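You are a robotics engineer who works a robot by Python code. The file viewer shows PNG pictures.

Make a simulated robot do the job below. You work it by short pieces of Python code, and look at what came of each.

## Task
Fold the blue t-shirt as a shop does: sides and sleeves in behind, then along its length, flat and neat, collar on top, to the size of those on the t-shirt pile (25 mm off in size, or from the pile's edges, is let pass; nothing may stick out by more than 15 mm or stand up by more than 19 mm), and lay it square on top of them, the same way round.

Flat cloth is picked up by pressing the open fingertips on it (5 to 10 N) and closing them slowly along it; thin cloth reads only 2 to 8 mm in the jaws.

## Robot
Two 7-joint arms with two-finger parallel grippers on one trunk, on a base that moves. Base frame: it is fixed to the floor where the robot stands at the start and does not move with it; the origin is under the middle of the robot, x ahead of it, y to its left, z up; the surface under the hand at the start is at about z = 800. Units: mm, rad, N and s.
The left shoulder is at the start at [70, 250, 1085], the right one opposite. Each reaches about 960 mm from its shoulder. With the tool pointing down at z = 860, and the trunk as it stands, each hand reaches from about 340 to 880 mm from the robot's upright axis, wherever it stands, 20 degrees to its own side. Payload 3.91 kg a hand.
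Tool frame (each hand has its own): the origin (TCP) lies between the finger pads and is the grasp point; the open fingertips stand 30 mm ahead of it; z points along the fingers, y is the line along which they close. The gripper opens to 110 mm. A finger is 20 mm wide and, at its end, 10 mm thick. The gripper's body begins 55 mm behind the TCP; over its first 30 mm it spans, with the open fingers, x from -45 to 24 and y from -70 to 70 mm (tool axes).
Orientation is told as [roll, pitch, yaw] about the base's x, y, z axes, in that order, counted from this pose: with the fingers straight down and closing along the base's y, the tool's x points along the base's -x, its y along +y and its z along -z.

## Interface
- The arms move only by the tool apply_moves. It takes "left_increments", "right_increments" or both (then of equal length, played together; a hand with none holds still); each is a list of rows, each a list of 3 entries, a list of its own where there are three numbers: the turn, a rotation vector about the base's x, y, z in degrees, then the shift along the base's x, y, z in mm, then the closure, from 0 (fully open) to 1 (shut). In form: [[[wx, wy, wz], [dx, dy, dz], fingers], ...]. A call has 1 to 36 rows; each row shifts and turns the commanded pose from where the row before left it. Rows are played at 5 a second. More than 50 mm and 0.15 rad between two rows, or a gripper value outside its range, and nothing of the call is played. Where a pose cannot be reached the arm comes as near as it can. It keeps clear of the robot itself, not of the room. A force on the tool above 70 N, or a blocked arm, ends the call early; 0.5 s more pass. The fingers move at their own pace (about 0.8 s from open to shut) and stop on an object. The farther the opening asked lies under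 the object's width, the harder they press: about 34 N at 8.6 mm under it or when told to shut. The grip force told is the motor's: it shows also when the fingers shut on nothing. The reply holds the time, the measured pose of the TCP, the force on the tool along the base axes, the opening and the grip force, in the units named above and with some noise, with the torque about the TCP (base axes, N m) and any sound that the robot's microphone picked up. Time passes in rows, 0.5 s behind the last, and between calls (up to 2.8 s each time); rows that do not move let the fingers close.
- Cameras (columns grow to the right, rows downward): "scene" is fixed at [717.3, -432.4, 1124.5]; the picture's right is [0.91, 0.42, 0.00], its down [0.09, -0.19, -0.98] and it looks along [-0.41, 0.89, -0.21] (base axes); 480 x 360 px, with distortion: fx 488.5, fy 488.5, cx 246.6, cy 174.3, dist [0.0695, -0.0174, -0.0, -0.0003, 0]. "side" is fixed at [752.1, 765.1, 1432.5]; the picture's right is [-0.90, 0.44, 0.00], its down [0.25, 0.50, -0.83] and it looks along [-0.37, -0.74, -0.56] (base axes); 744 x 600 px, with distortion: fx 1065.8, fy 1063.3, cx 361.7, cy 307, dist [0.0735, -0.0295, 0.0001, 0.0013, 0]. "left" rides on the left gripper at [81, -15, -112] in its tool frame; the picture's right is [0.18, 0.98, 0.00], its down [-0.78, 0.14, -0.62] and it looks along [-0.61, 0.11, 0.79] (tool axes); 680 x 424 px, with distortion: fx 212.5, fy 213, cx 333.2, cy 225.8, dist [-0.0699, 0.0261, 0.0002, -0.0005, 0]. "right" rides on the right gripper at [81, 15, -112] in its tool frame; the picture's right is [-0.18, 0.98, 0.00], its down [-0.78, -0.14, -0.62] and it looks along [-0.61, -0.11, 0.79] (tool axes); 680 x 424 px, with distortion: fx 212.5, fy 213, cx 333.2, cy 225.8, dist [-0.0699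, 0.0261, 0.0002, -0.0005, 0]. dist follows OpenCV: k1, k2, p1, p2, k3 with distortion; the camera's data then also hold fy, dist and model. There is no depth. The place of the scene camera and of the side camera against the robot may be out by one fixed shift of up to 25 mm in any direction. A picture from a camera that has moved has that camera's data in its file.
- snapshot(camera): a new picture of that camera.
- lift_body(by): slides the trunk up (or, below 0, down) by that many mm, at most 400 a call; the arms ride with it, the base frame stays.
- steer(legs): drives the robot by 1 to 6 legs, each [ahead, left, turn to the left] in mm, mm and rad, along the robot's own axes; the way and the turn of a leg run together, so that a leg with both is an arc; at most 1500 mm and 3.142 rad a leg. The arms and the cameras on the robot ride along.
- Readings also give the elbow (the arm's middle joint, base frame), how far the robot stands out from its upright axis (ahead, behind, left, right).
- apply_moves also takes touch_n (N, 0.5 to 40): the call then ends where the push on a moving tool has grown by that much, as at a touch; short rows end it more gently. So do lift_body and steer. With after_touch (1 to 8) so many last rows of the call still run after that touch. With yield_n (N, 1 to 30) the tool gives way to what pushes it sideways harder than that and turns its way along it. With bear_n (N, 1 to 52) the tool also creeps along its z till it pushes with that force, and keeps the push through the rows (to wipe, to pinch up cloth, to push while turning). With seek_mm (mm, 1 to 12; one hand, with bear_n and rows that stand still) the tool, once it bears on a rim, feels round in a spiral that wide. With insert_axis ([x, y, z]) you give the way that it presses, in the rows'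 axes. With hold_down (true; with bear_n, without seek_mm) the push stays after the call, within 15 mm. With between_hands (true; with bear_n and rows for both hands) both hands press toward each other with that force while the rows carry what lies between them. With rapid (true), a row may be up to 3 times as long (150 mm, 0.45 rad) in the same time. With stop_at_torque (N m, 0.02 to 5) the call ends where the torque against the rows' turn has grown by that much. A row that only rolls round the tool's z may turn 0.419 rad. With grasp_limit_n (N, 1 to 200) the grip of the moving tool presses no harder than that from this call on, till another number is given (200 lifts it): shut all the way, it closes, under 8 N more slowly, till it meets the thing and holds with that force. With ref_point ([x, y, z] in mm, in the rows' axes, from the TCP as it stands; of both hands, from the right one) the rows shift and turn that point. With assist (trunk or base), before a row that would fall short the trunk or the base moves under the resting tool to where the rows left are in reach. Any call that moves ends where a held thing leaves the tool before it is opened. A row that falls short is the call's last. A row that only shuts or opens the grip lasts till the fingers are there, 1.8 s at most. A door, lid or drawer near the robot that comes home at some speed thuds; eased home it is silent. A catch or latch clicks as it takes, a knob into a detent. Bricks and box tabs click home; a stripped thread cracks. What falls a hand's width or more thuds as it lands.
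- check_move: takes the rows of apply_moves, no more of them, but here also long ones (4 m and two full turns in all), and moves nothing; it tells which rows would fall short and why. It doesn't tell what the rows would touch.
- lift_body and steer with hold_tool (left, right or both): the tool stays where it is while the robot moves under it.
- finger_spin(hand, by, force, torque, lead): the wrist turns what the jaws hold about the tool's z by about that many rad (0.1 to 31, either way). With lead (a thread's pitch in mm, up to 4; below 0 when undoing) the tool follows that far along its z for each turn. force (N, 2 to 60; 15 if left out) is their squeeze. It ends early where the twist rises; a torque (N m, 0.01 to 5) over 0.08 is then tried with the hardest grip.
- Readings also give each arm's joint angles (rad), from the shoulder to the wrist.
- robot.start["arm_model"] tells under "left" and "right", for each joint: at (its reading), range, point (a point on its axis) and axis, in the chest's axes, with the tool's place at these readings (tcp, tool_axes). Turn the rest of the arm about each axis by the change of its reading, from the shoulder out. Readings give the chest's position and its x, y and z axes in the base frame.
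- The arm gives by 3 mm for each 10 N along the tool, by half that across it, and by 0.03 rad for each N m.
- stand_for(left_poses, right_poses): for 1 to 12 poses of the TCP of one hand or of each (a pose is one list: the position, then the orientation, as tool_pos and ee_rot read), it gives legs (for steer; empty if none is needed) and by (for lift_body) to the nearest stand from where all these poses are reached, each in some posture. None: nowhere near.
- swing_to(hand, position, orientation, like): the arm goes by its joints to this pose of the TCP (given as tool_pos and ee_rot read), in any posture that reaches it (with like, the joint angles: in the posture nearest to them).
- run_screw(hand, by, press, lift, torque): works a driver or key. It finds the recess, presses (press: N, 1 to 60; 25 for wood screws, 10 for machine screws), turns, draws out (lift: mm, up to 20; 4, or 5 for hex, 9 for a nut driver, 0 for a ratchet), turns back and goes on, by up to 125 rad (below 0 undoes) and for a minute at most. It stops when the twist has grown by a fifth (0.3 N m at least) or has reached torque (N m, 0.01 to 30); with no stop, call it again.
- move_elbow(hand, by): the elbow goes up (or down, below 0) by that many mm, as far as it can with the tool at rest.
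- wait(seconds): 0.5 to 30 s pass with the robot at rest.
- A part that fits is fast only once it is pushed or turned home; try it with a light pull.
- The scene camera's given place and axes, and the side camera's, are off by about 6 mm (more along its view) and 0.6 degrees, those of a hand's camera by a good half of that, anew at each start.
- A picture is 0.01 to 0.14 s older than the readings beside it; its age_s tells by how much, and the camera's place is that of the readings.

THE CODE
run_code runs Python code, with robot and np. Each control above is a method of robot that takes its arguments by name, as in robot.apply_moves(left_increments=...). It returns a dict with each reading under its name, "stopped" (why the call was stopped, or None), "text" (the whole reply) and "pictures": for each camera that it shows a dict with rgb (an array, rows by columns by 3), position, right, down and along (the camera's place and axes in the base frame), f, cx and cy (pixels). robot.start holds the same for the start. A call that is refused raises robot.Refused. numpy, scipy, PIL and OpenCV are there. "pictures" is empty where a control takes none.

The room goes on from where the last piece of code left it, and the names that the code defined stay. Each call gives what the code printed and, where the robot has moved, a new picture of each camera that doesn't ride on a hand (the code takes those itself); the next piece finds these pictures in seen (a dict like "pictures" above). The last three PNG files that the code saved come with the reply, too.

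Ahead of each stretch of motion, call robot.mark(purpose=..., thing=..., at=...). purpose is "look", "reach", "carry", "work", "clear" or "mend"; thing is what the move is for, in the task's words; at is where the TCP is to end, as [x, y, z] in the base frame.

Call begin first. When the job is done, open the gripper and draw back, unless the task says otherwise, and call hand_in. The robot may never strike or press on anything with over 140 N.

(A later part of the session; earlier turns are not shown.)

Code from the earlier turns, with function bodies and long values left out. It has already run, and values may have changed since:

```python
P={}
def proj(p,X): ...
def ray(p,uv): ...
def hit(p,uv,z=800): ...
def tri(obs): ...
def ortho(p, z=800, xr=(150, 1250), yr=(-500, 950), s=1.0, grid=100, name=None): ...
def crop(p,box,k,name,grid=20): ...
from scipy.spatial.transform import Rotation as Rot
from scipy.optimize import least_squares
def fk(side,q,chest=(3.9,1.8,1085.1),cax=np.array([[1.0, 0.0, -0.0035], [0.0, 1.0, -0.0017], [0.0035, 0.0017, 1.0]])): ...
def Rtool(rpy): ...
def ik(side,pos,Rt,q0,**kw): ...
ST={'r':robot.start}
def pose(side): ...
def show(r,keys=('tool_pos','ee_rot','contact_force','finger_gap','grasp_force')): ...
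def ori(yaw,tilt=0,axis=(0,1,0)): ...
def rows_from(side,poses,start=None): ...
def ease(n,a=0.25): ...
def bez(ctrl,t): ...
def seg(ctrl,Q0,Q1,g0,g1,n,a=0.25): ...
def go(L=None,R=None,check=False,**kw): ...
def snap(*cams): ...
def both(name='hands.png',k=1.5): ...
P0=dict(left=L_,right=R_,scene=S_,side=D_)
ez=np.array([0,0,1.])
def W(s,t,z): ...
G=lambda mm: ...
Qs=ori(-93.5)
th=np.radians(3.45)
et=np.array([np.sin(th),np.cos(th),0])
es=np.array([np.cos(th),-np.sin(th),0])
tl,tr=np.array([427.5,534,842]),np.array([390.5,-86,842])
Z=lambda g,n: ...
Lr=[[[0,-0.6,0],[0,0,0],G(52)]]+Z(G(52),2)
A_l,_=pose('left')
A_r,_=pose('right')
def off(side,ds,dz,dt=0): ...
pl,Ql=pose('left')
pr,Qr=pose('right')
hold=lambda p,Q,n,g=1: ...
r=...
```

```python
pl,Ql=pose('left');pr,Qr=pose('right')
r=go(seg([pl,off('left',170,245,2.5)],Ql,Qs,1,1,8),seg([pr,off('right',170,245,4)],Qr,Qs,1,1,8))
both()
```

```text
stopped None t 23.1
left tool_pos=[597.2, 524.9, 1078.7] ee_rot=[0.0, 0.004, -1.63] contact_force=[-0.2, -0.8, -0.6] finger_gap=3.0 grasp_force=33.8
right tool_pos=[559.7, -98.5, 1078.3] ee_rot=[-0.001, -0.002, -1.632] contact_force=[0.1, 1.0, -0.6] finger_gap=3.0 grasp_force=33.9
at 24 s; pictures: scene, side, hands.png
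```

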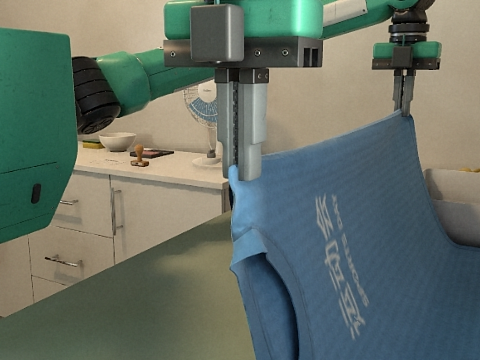

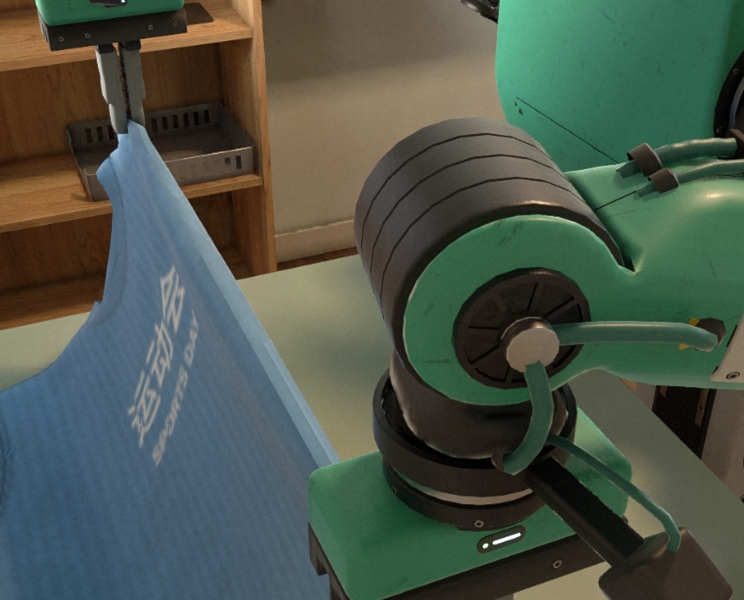

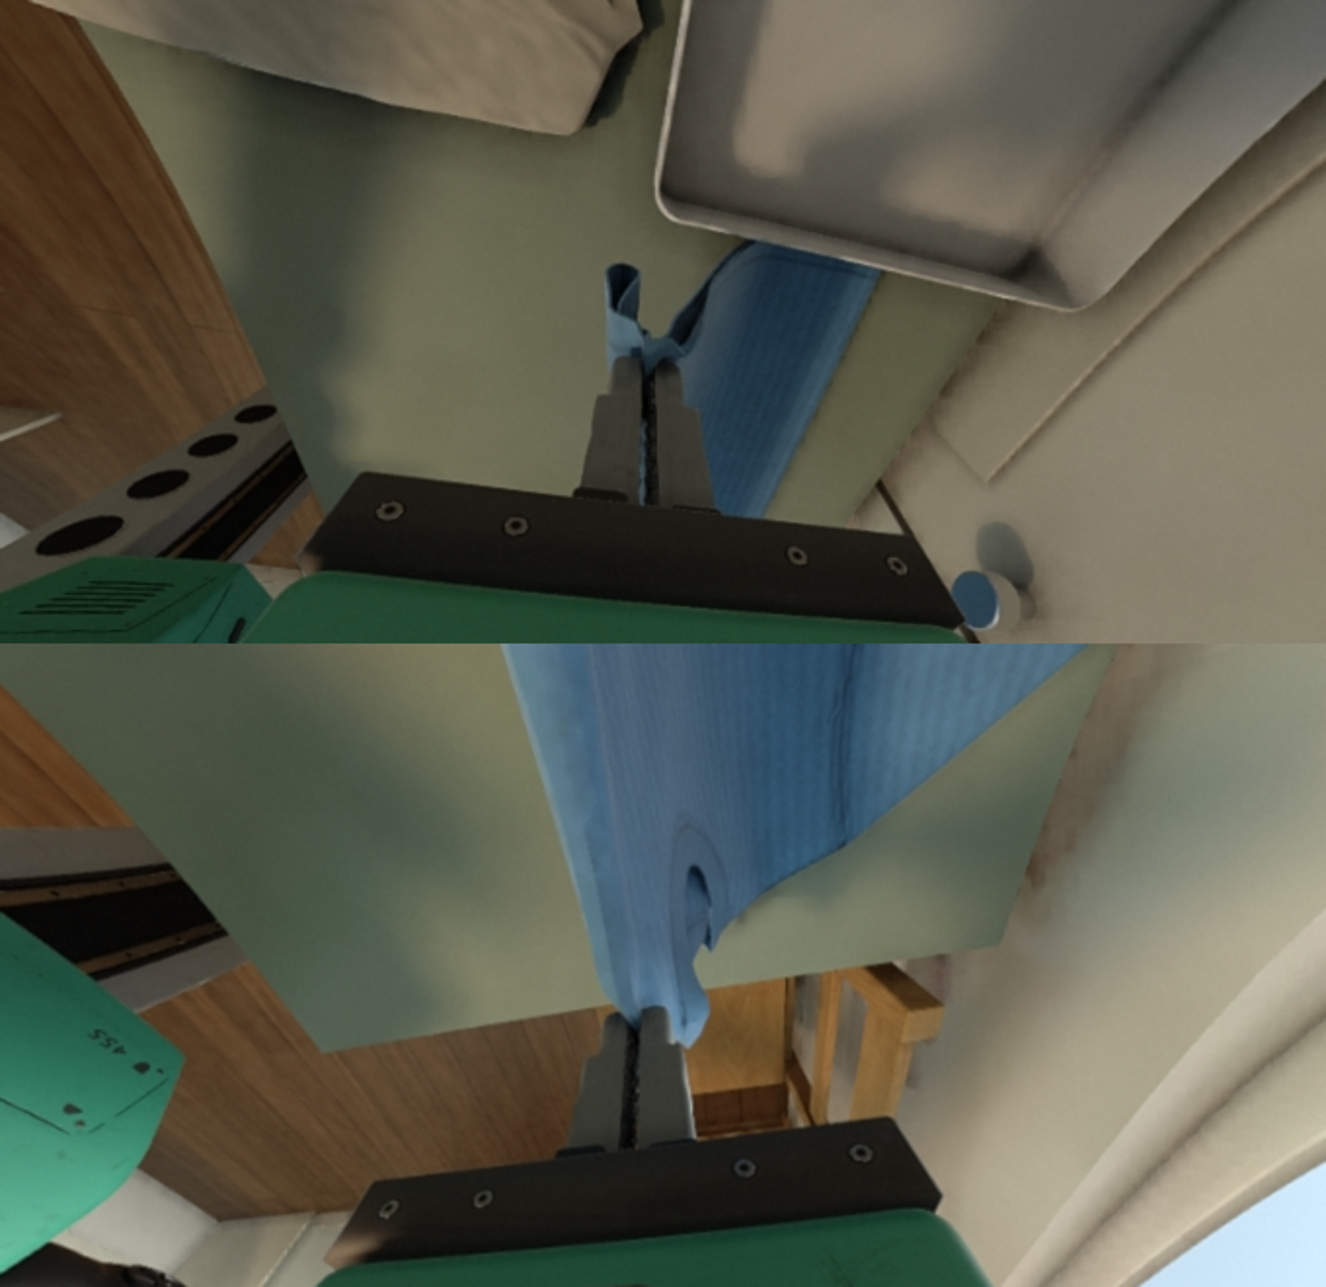

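```python
def tip_pose(side,ds,dz,dt,tilt,yaw=-93.5,g=1,ax=None):
    Q=ori(yaw,tilt,et if ax is None else ax); tip=off(side,ds,dz,dt)-30*ez
    return (tip-30*Q.apply([0,0,-1]),Q,g)
key=[(188,249,0),(203,249,0),(200,246,0),(182,236,0),(160,221,-1),(137,203,-3),(113,181,-6),(89,156,-9),(65,130,-12),(42,104,-15),(20,79,-18),(0,56,-21),(-16,37,-23),(-28,23,-25),(-35,15,-25),(-38,12,-25)]
Lp=[tip_pose('left',a,b,2.5,c) for a,b,c in key]; Rp=[tip_pose('right',a,b,4,c) for a,b,c in key]
go(Lp,Rp,check=True)
```

```text
right hand would fall short: row 13, 14, 15 (row 13: joint 4 at its end (1 is at the shoulder); short by 4.0 mm and 0.0 rad; the last pose is in reach with the trunk moved by 50.0 mm; with assist the robot looks for a place from which the rows are in reach)
at 24 s; pictures: scene, side
```

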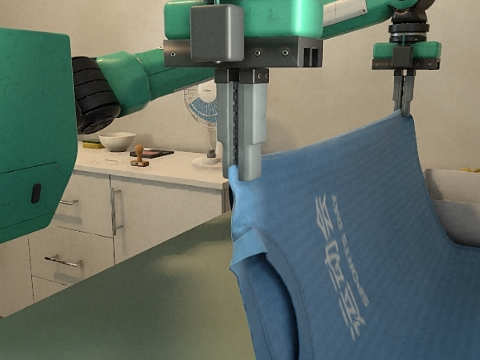

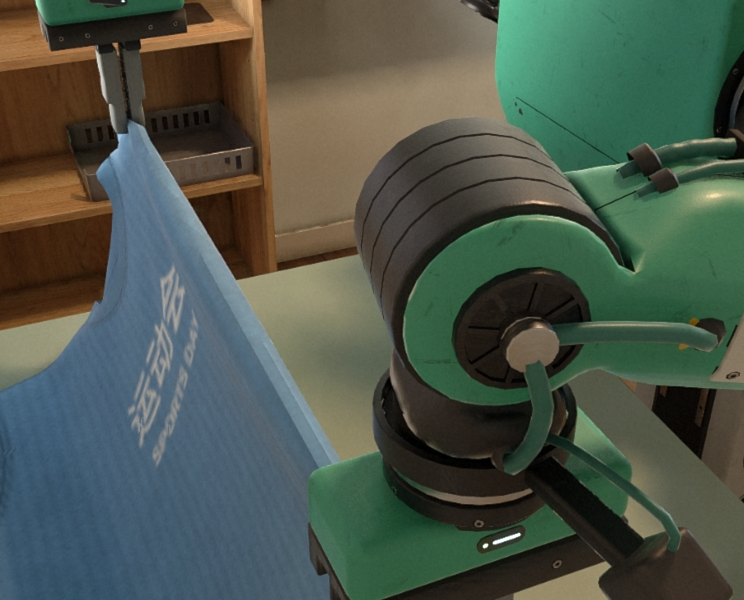

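```python
key=[(188,249,0),(206,249,0),(205,246,0),(187,236,0),(165,221,0),(142,203,-1),(118,181,-2),(94,156,-4),(70,130,-6),(47,104,-8),(25,79,-10),(5,55,-12),(-11,35,-13),(-23,20,-14),(-30,12,-14),(-33,9,-14)]
Lp=[tip_pose('left',a,b,2.5,c) for a,b,c in key]; Rp=[tip_pose('right',a,b,4,c) for a,b,c in key]
t=robot.check_move(left_increments=rows_from('left',Lp),right_increments=rows_from('right',Rp))['text']; print(t)
if 'every row' in t:
    robot.mark(purpose='work',thing='blue t-shirt, fold near side and sleeve under',at=Lp[-1][0].tolist())
    r=go(Lp[:8],Rp[:8]); both()
```

```text
every row is in reach
stopped None t 26.1
left tool_pos=[519.7, 529.3, 990.4] ee_rot=[0.068, 0.0, -1.63] contact_force=[-0.3, -1.2, -0.5] finger_gap=3.0 grasp_force=33.9
right tool_pos=[481.3, -94.9, 989.3] ee_rot=[0.07, 0.004, -1.632] contact_force=[0.4, 0.8, -0.1] finger_gap=3.0 grasp_force=33.6
at 27 s; pictures: scene, side, hands.png
```

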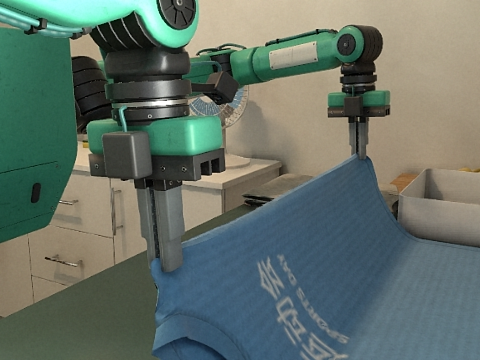

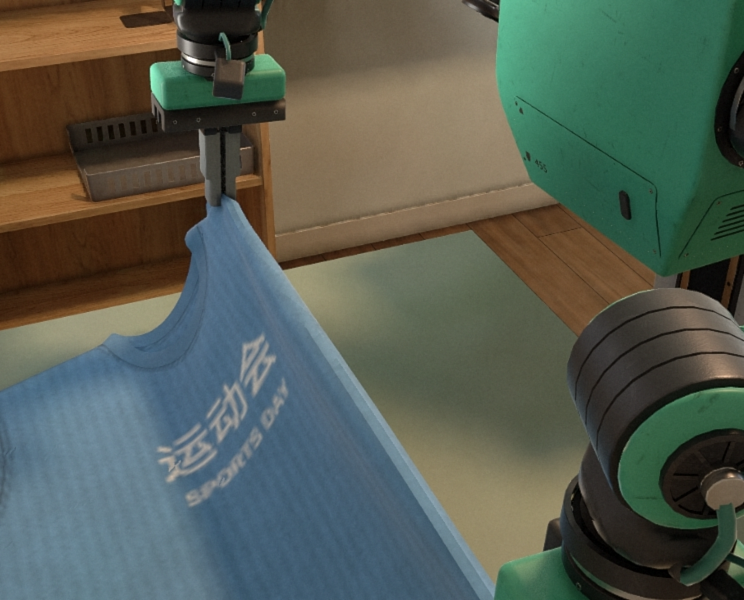

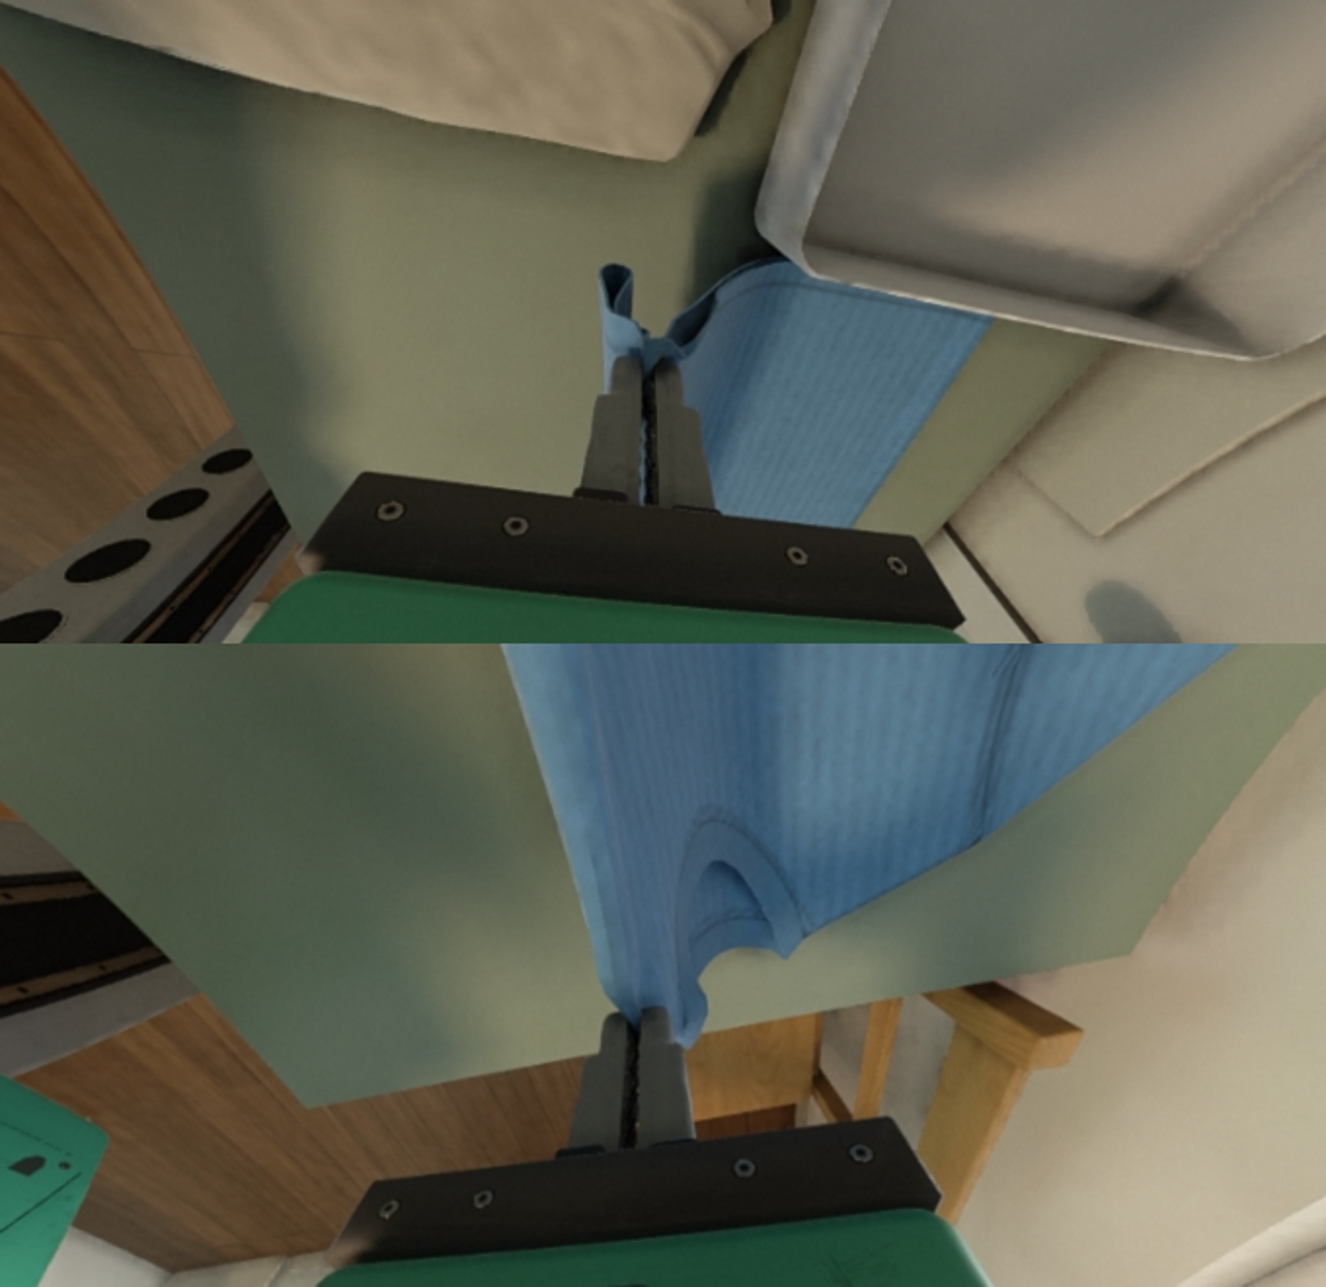

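```python
def hitplane(p,uv,p0,n):
    d=ray(p,uv); return p['position']+d*((p0-p['position'])@n)/(d@n)
pl,Ql=pose('left'); tipL=pl+30*Ql.apply([0,0,-1])
for uv in [(315,136),(308,140),(323,140),(331,172)]:
    X=hitplane(P['left'],uv,tipL+24*et,et); print(uv,(X-tipL)@es,(X-tipL)[2])
crop(P['left'],(280,115,400,215),8,'a.png',grid=10)
```

```text
(315, 136) -17.19269751703144 -65.72499837295572
(308, 140) -23.22371338213361 -50.1099775741352
(323, 140) -9.895153377271296 -57.22220583991657
(331, 172) -6.400946364598101 10.15544998266762
at 27 s; pictures: a.png
```

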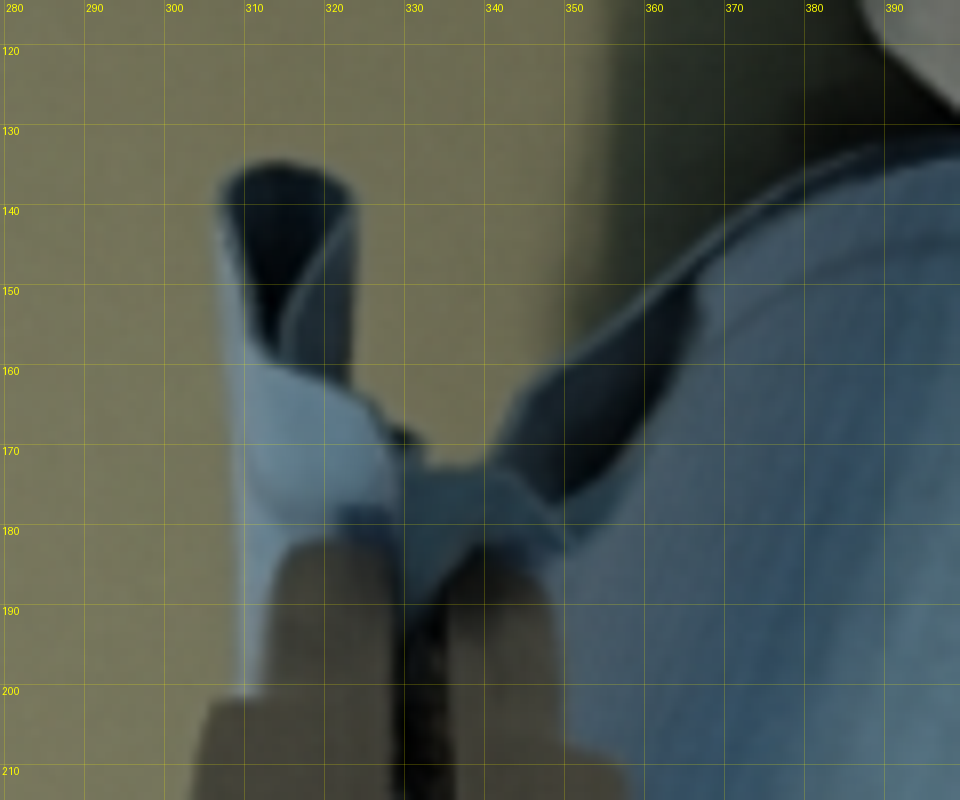

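```python
key=[(88,143,-5),(78,120,-7),(68,97,-9),(57,79,-11),(40,66,-12),(20,56,-13),(0,45,-13),(-16,32,-13),(-28,19,-13),(-35,12,-13),(-37,10,-13)]
Lp=[tip_pose('left',a,b,2.5,c) for a,b,c in key]; Rp=[tip_pose('right',a,b,4,c) for a,b,c in key]
t=robot.check_move(left_increments=rows_from('left',Lp),right_increments=rows_from('right',Rp))['text']; print(t)
if 'every row' in t:
    r=go(Lp,Rp); both()
```

```text
every row is in reach
stopped None t 30.3
left tool_pos=[384.9, 538.5, 843.8] ee_rot=[0.227, 0.002, -1.63] contact_force=[0.3, -0.9, 0.7] finger_gap=3.0 grasp_force=34.0
right tool_pos=[345.8, -87.4, 842.8] ee_rot=[0.225, -0.002, -1.628] contact_force=[0.8, 0.6, 0.4] finger_gap=3.0 grasp_force=34.0
at 30 s; pictures: scene, side, hands.png
```

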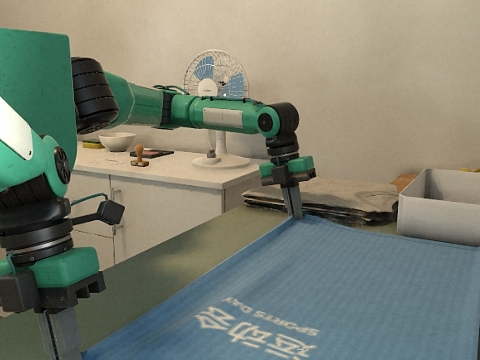

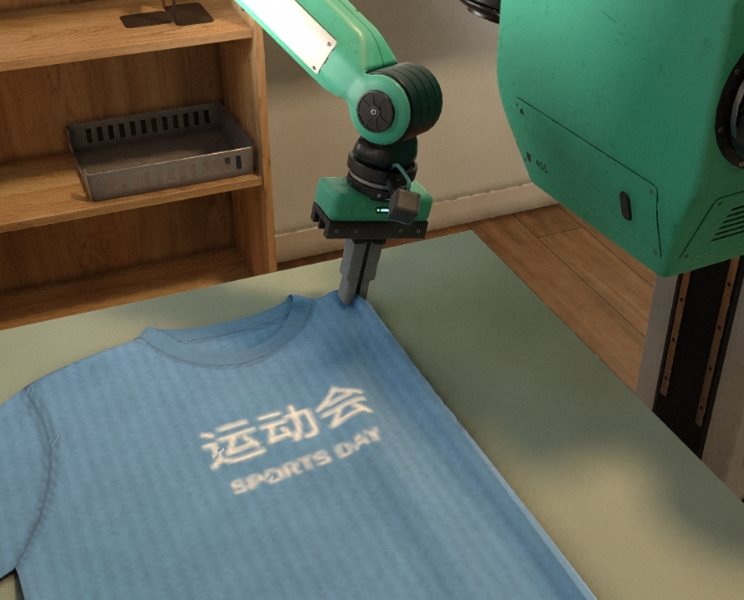

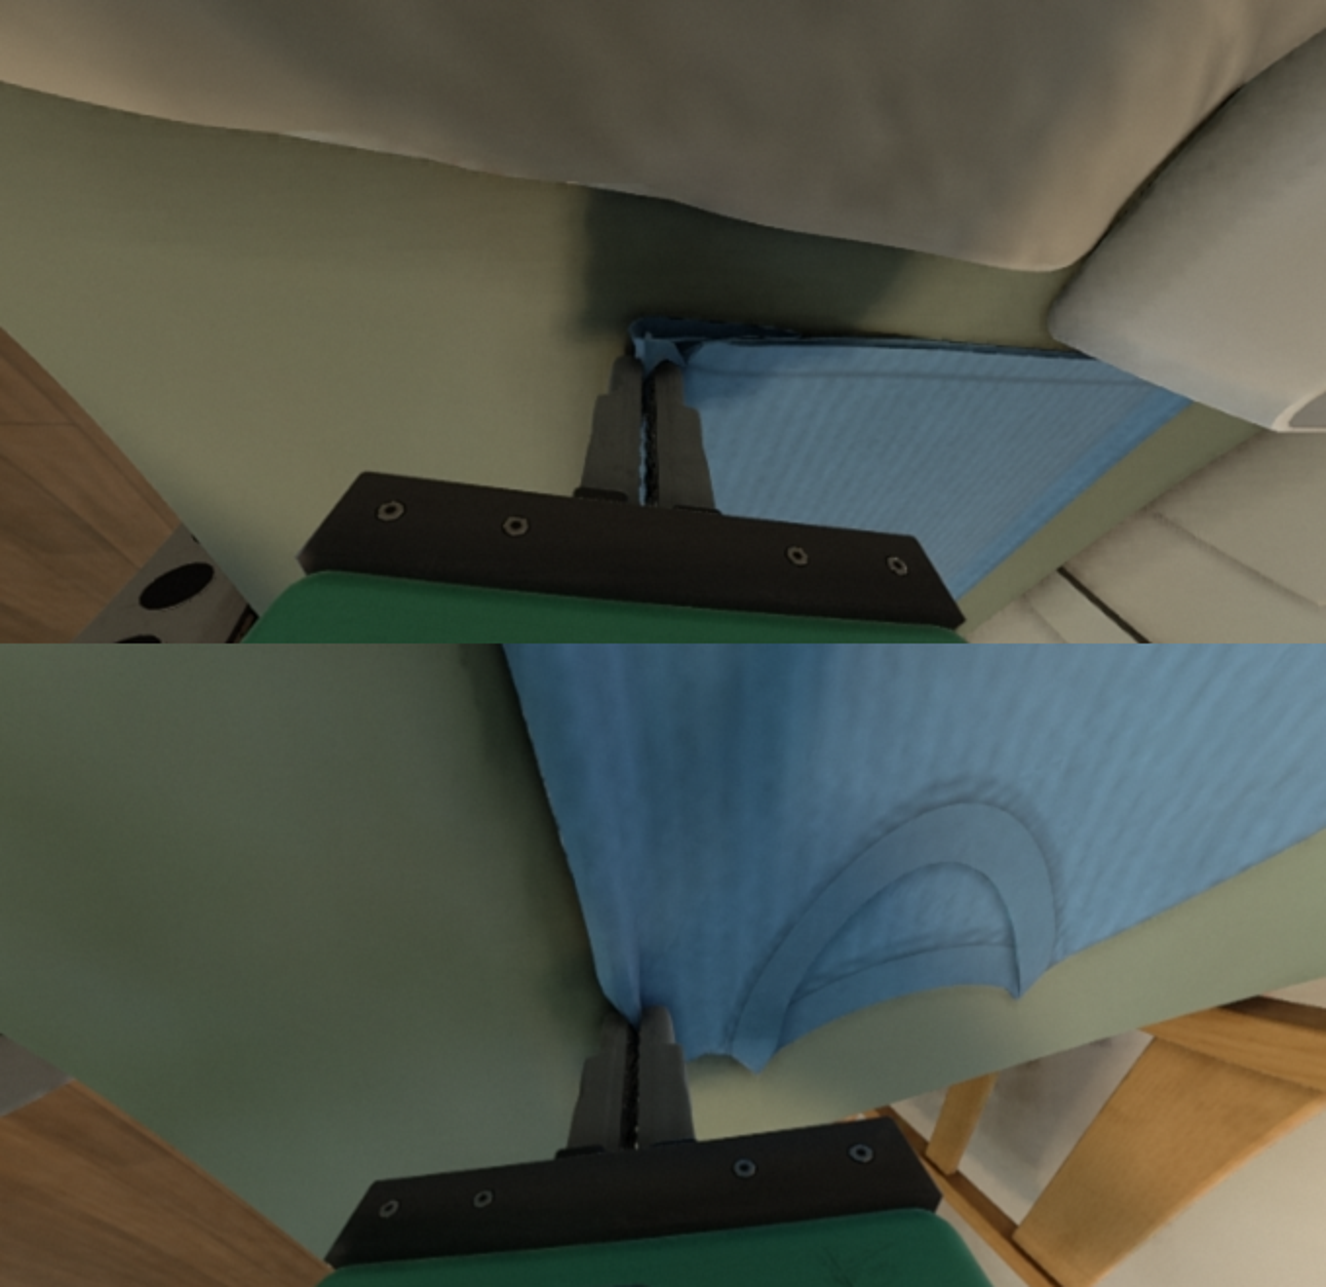

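```python
rel=[(-37,10,-13,G(14)),(-38,11,-13,G(24)),(-41,16,-13,G(28)),(-44,30,-11,G(32))]
Lp=[tip_pose('left',a,b,2.5,c,g=g) for a,b,c,g in rel]; Rp=[tip_pose('right',a,b,4,c,g=g) for a,b,c,g in rel]
tl=np.array([651,515,905.]);tr=np.array([613,-98,905.])
Lp+=seg([Lp[-1][0],Lp[-1][0]+[0,0,70],tl+[-60,0,40],tl],Lp[-1][1],Qs,G(32),G(48),11,0.2)
Rp+=seg([Rp[-1][0],Rp[-1][0]+[0,0,70],tr+[-60,0,40],tr],Rp[-1][1],Qs,G(32),G(48),11,0.2)
t=robot.check_move(left_increments=rows_from('left',Lp),right_increments=rows_from('right',Rp))['text']; print(t)
if 'every row' in t:
    robot.mark(purpose='reach',thing='blue t-shirt, far side fold line',at=[651,520,834])
    r=go(Lp,Rp); both()
    ortho(P['left'],z=806,xr=(330,830),yr=(380,650),s=2.2,grid=50,name='a.png')
    ortho(P['right'],z=806,xr=(300,900),yr=(-220,60),s=2.2,grid=50,name='b.png')
```

```text
every row is in reach
stopped None t 33.7
left tool_pos=[651.1, 514.9, 904.5] ee_rot=[0.0, -0.007, -1.637] contact_force=[-0.2, 0.0, -0.2] finger_gap=46.4 grasp_force=0.0
right tool_pos=[613.5, -98.0, 904.4] ee_rot=[0.004, -0.002, -1.634] contact_force=[0.0, 0.4, 0.4] finger_gap=46.4 grasp_force=0.1
at 34 s; pictures: scene, side, hands.png, a.png, b.png
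```

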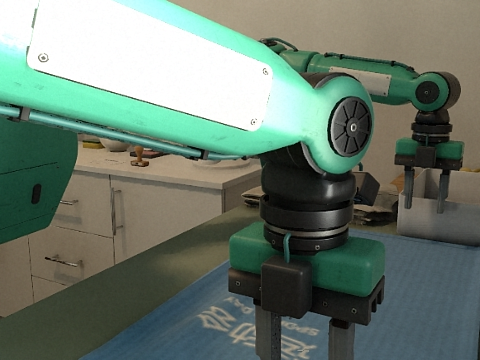

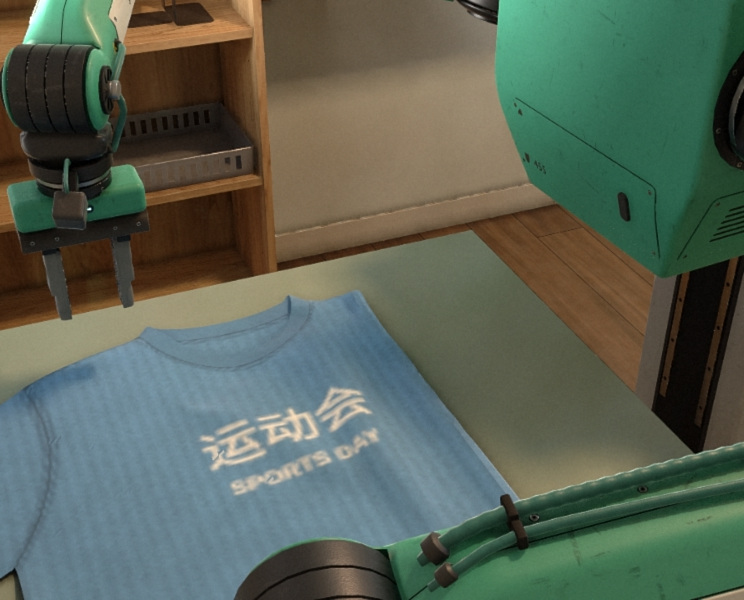

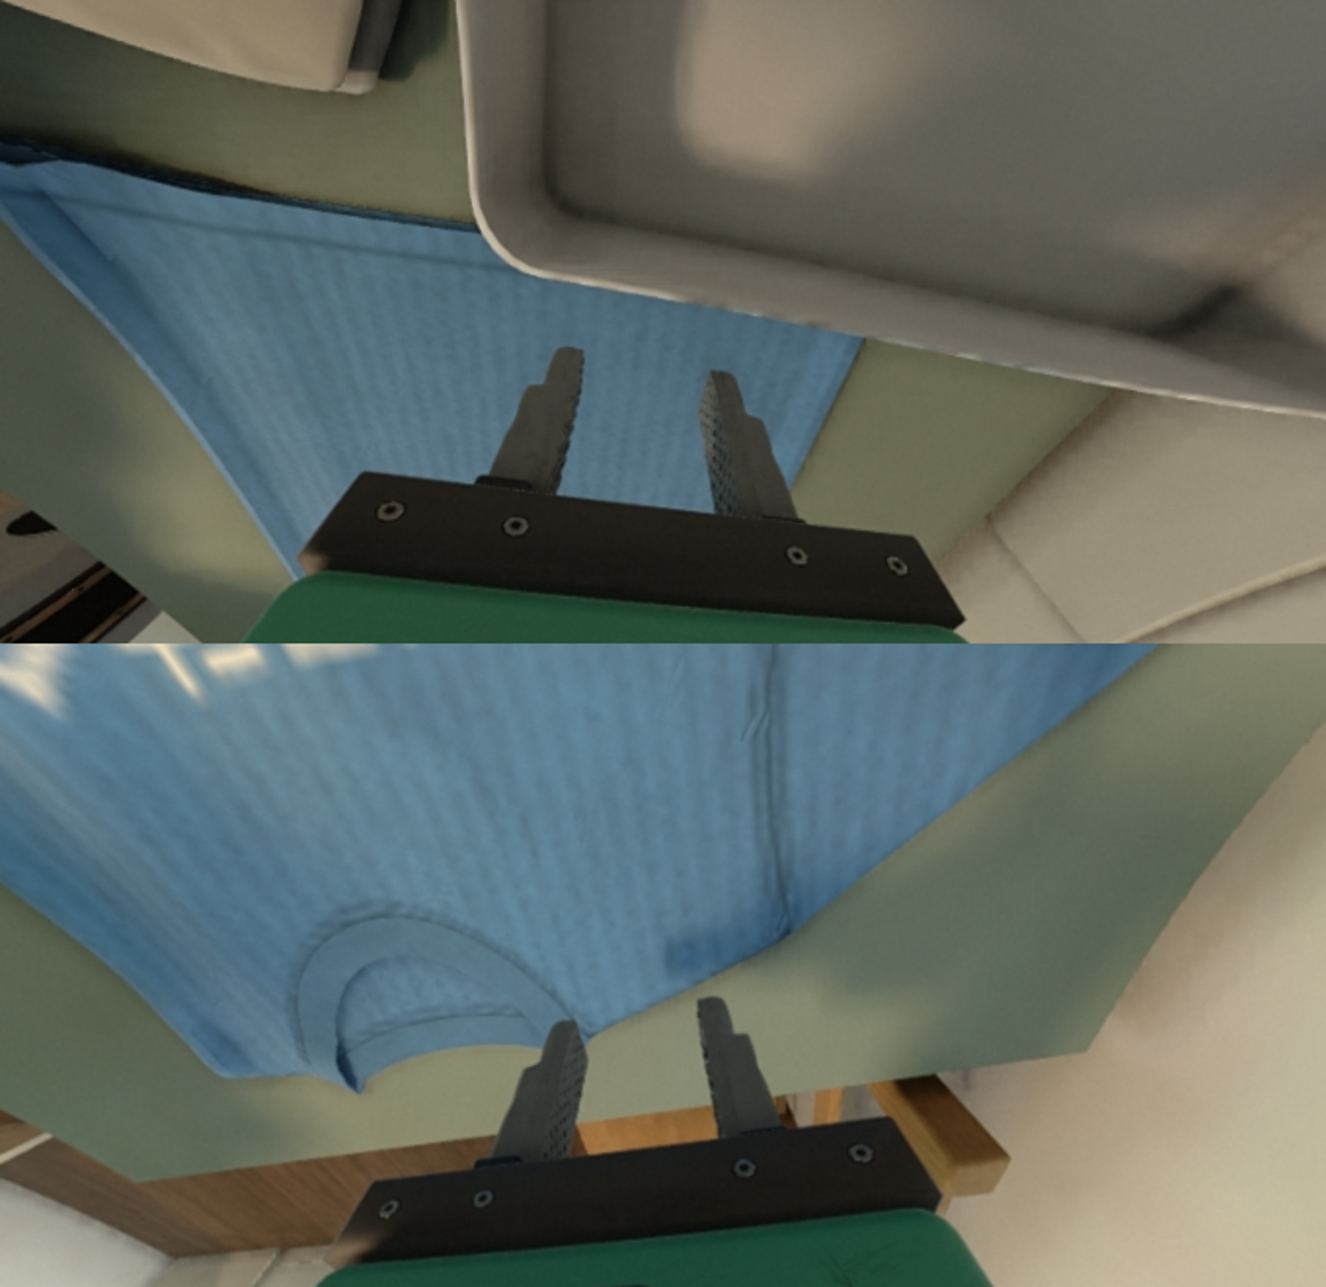

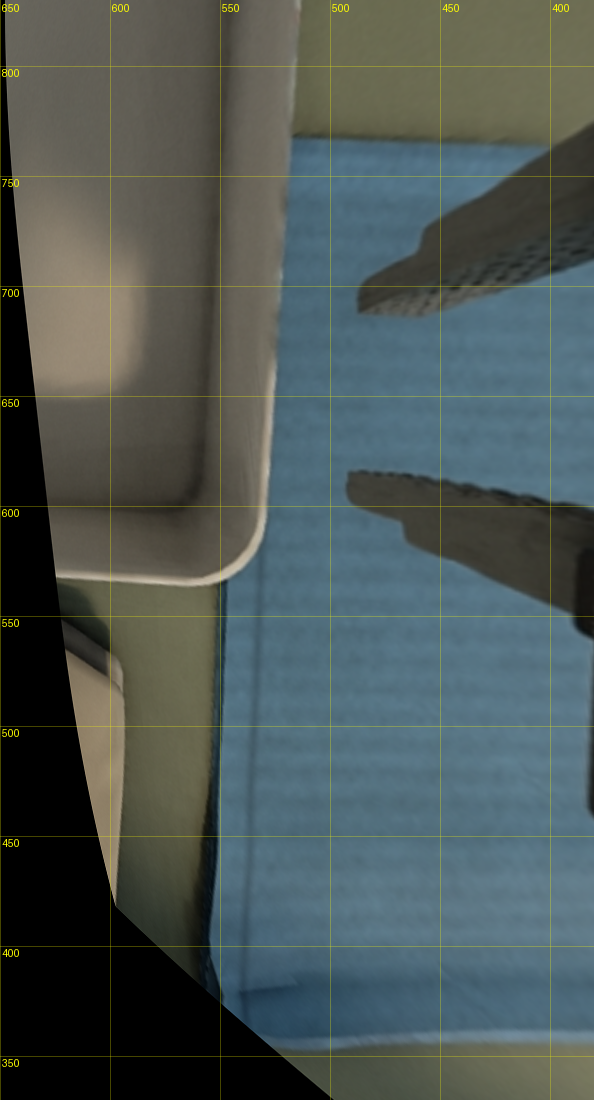

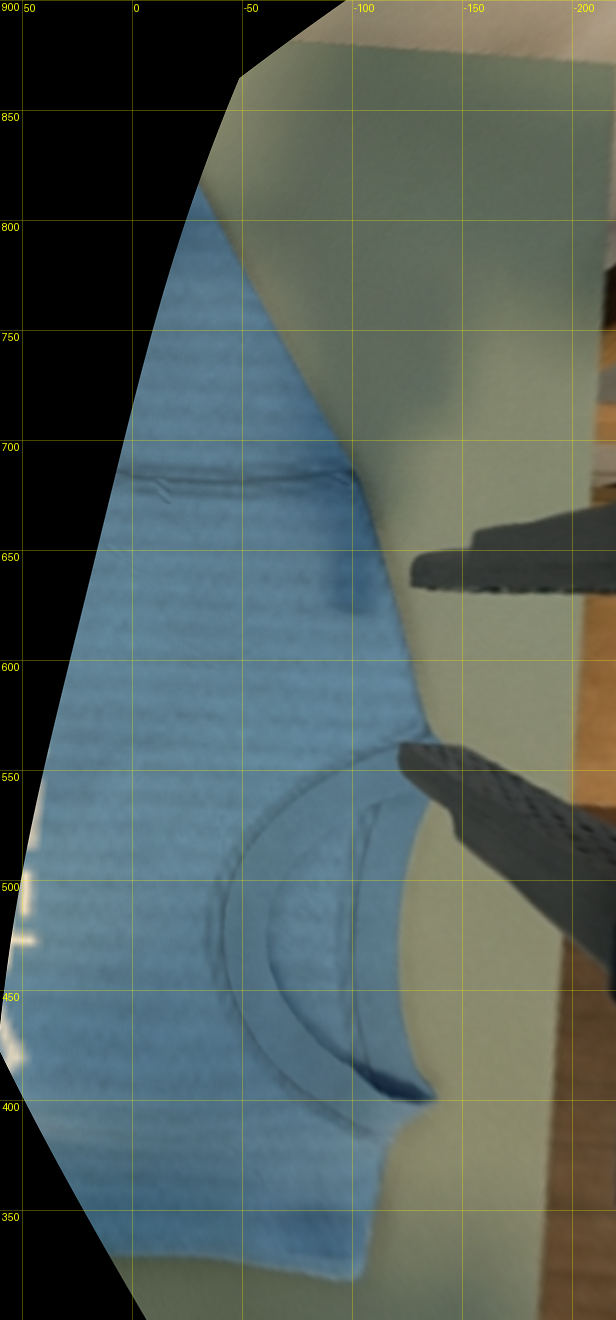

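```python
snap('scene','side')
crop(P['left'],(0,40,200,240),6,'a.png',grid=10)
crop(P['scene'],(60,220,280,360),6,'b.png',grid=10)
crop(P['side'],(240,270,540,520),4,'c.png',grid=20)
# side camera correction from the right fingertips
pr,Qr=pose('right')
for sg in(-1,1): 
    X=pr-30*ez+sg*(23.2+5)*es; print(X,proj(P['side'],X))
```

```text
[585.35 -96.3  874.4 ] [116.18 291.68]
[641.65 -99.7  874.4 ] [ 55.35 304.63]
at 34 s; pictures: a.png, b.png, c.png
```

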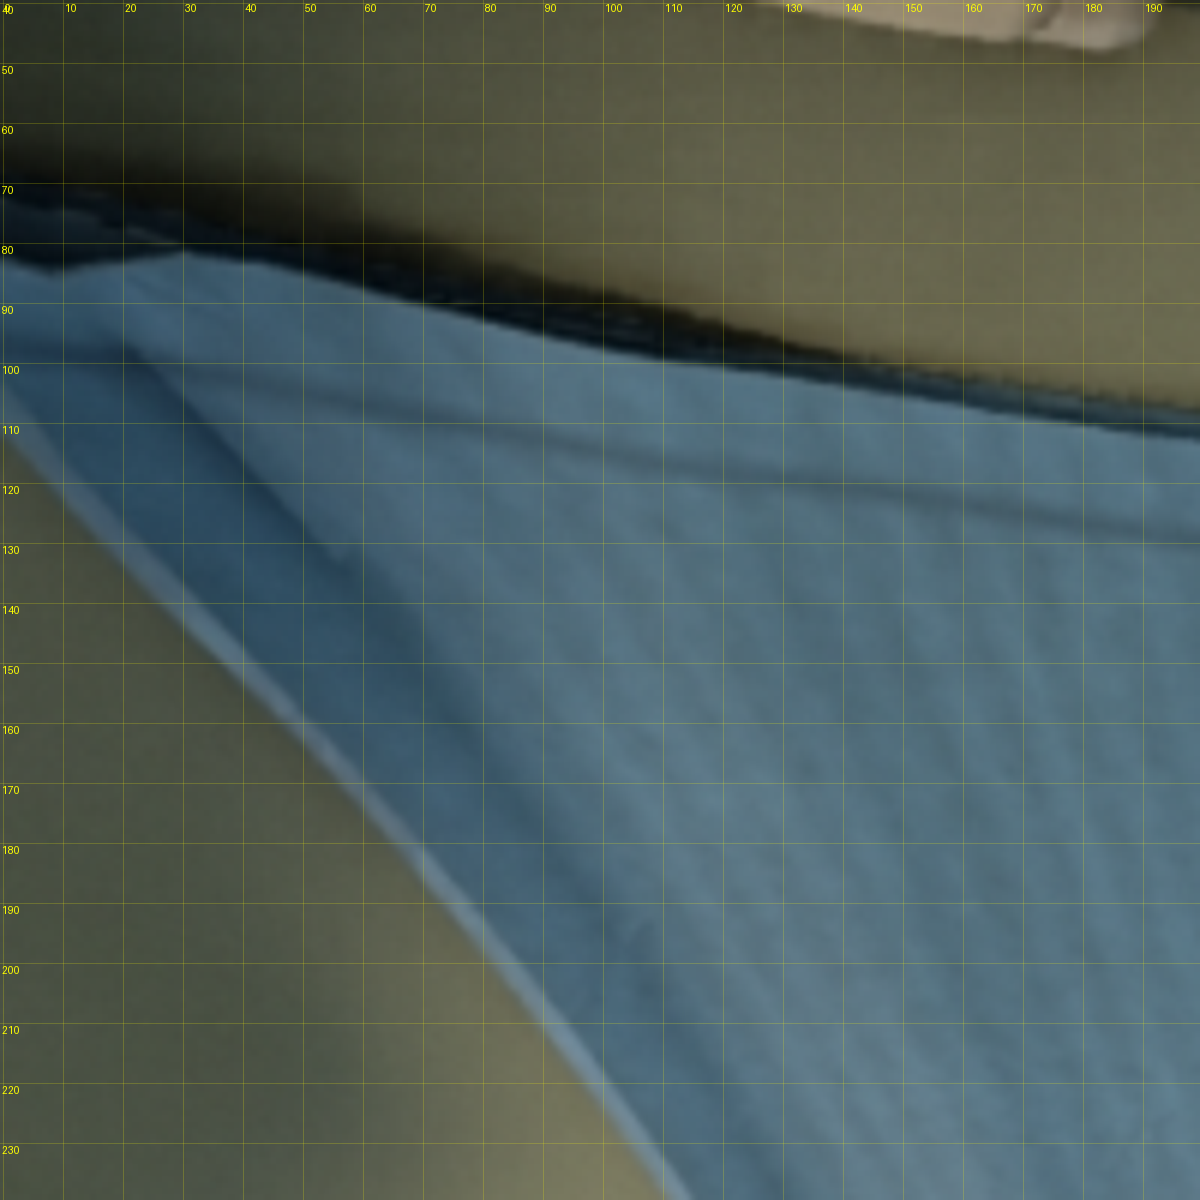

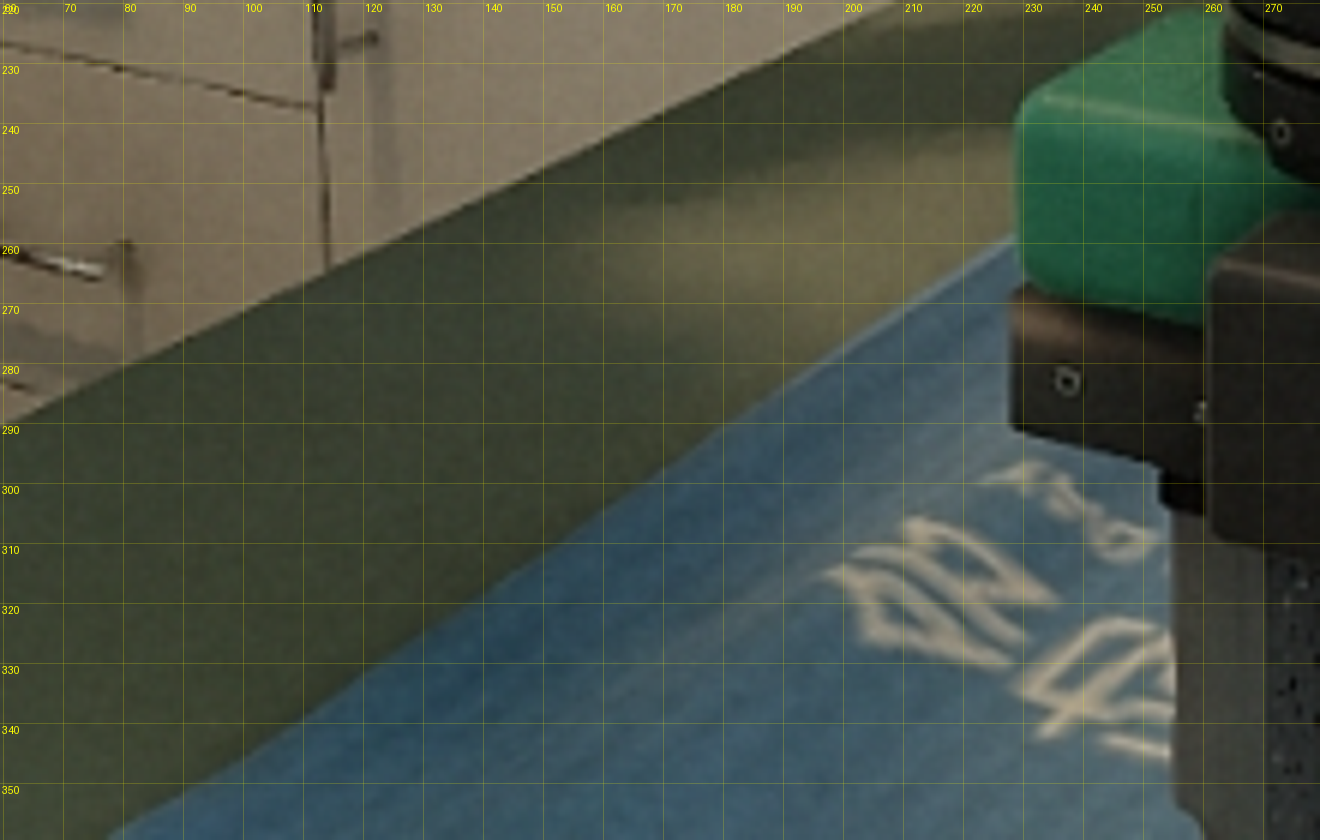

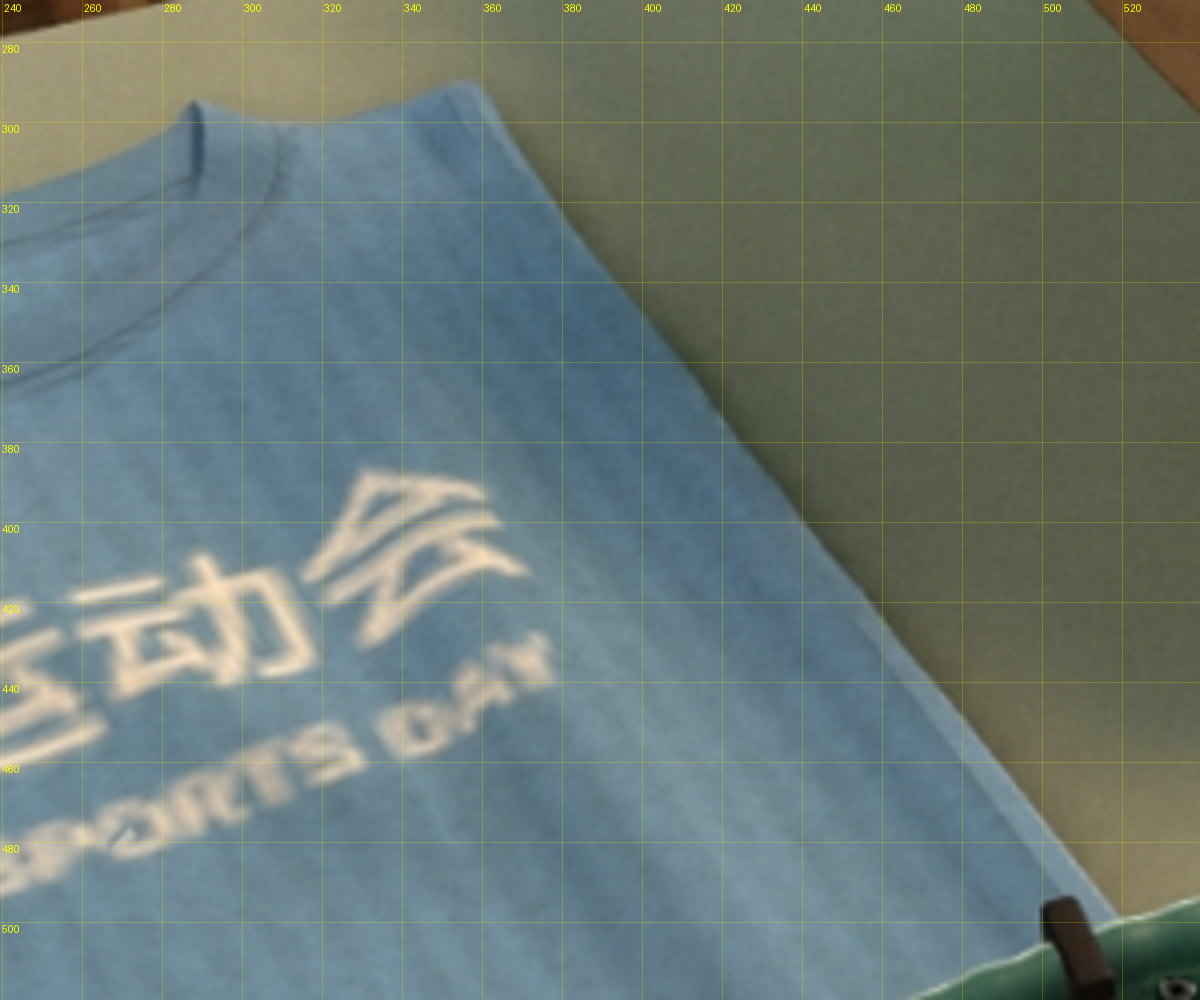

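```python
# refit the fixed cameras' pose from what the hands measured
def refit(p,X,uv,w=(0.05,3.0)):
    def mk(v):
        q=dict(p); Rm=Rot.from_rotvec(np.radians(v[3:])).as_matrix(); q['position']=p['position']+v[:3]
        for k in('right','down','along'): q[k]=Rm@p[k]
        return q
    s=least_squares(lambda v:np.r_[(proj(mk(v),np.array(X))-np.array(uv)).ravel()/2,v[:3]/15,v[3:]/0.5],np.zeros(6))
    print(s.x,np.abs(s.fun[:-6]).max()*2); return mk(s.x)
Dc=refit(P0['side'],[(585.35,-96.3,874.4),(641.65,-99.7,874.4),(602,-155,805),(451,-147,805),(420.4,-87.8,803.2),(358.4,-84,803.2),(472,85,805),(625,76,805),(619.5,114,805)],
  [(127,305),(66,318),(97,336),(243,304),(292,325),(349,313),(321,441),(149,487),(171,514)])
def fixed(c):
    q=dict({'side':Dc}[c]); q['rgb']=P[c]['rgb']; return q
print(tri([(P['right'],(114,222)),(Dc,(356,290))]))
print(tri([(P['right'],(184,229)),(Dc,(288,295))]))
for uv in[(362,295),(400,349),(460,425),(519,498)]: print(hit(Dc,uv,815))
for uv in[(0,112),(50,163),(111,239)]: print(hit(P['left'],uv,820))
```

```text
[ 13.91 -21.93   3.09   0.01   0.24  -0.57] 3.9888761509731125
(array([343.42, -97.  , 820.72]), [np.float64(0.8095289815264559), np.float64(0.8095289815265188)])
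(array([ 405.74, -134.91,  808.97]), [np.float64(0.43544010518814147), np.float64(0.43544010518808496)])
[338.98 -92.14 815.  ]
[349.22  10.3  815.  ]
[356.21 134.53 815.  ]
[360.81 234.42 815.  ]
[373.22 530.98 820.  ]
[374.57 489.98 820.  ]
[374.96 389.31 820.  ]
at 34 s; pictures: none, as the robot has not moved
```

```python
pl,Ql=pose('left');pr,Qr=pose('right')
tl,tr=np.array([652,519,840.]),np.array([623,-96,840.])
Qs=ori(-93.0); QsL=ori(-93.0,-0.5)
robot.mark(purpose='reach',thing='blue t-shirt, far side fold line',at=[652,519,834])
r=go(seg([pl,tl+[0,0,25],tl],Ql,QsL,G(50),G(50),4),seg([pr,tr+[0,0,25],tr],Qr,Qs,G(50),G(50),4))
r=robot.apply_moves(left_increments=Z(G(50),5),right_increments=Z(G(50),5),bear_n=7.5); ST['r']=r; show(r,('tool_pos','ee_rot','contact_force','ft_torque','finger_gap'))
both()
```

```text
stopped None t 35.0
left tool_pos=[651.9, 518.8, 840.0] ee_rot=[0.007, 0.003, -1.621] contact_force=[-0.4, 0.0, -0.1] finger_gap=50.2 grasp_force=0.0
right tool_pos=[622.8, -96.3, 840.6] ee_rot=[0.0, -0.005, -1.625] contact_force=[0.0, 0.2, 0.4] finger_gap=50.2 grasp_force=0.1
stopped None t 36.1
left tool_pos=[651.8, 519.3, 834.7] ee_rot=[0.011, 0.003, -1.62] contact_force=[-1.0, 0.4, 8.1] ft_torque=[0.02, 0.01, -0.01] finger_gap=50.2
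right tool_pos=[622.6, -96.0, 832.7] ee_rot=[0.002, -0.004, -1.625] contact_force=[1.1, -1.2, 8.0] ft_torque=[-0.07, 0.11, 0.03] finger_gap=50.2
at 36 s; pictures: scene, side, hands.png
```

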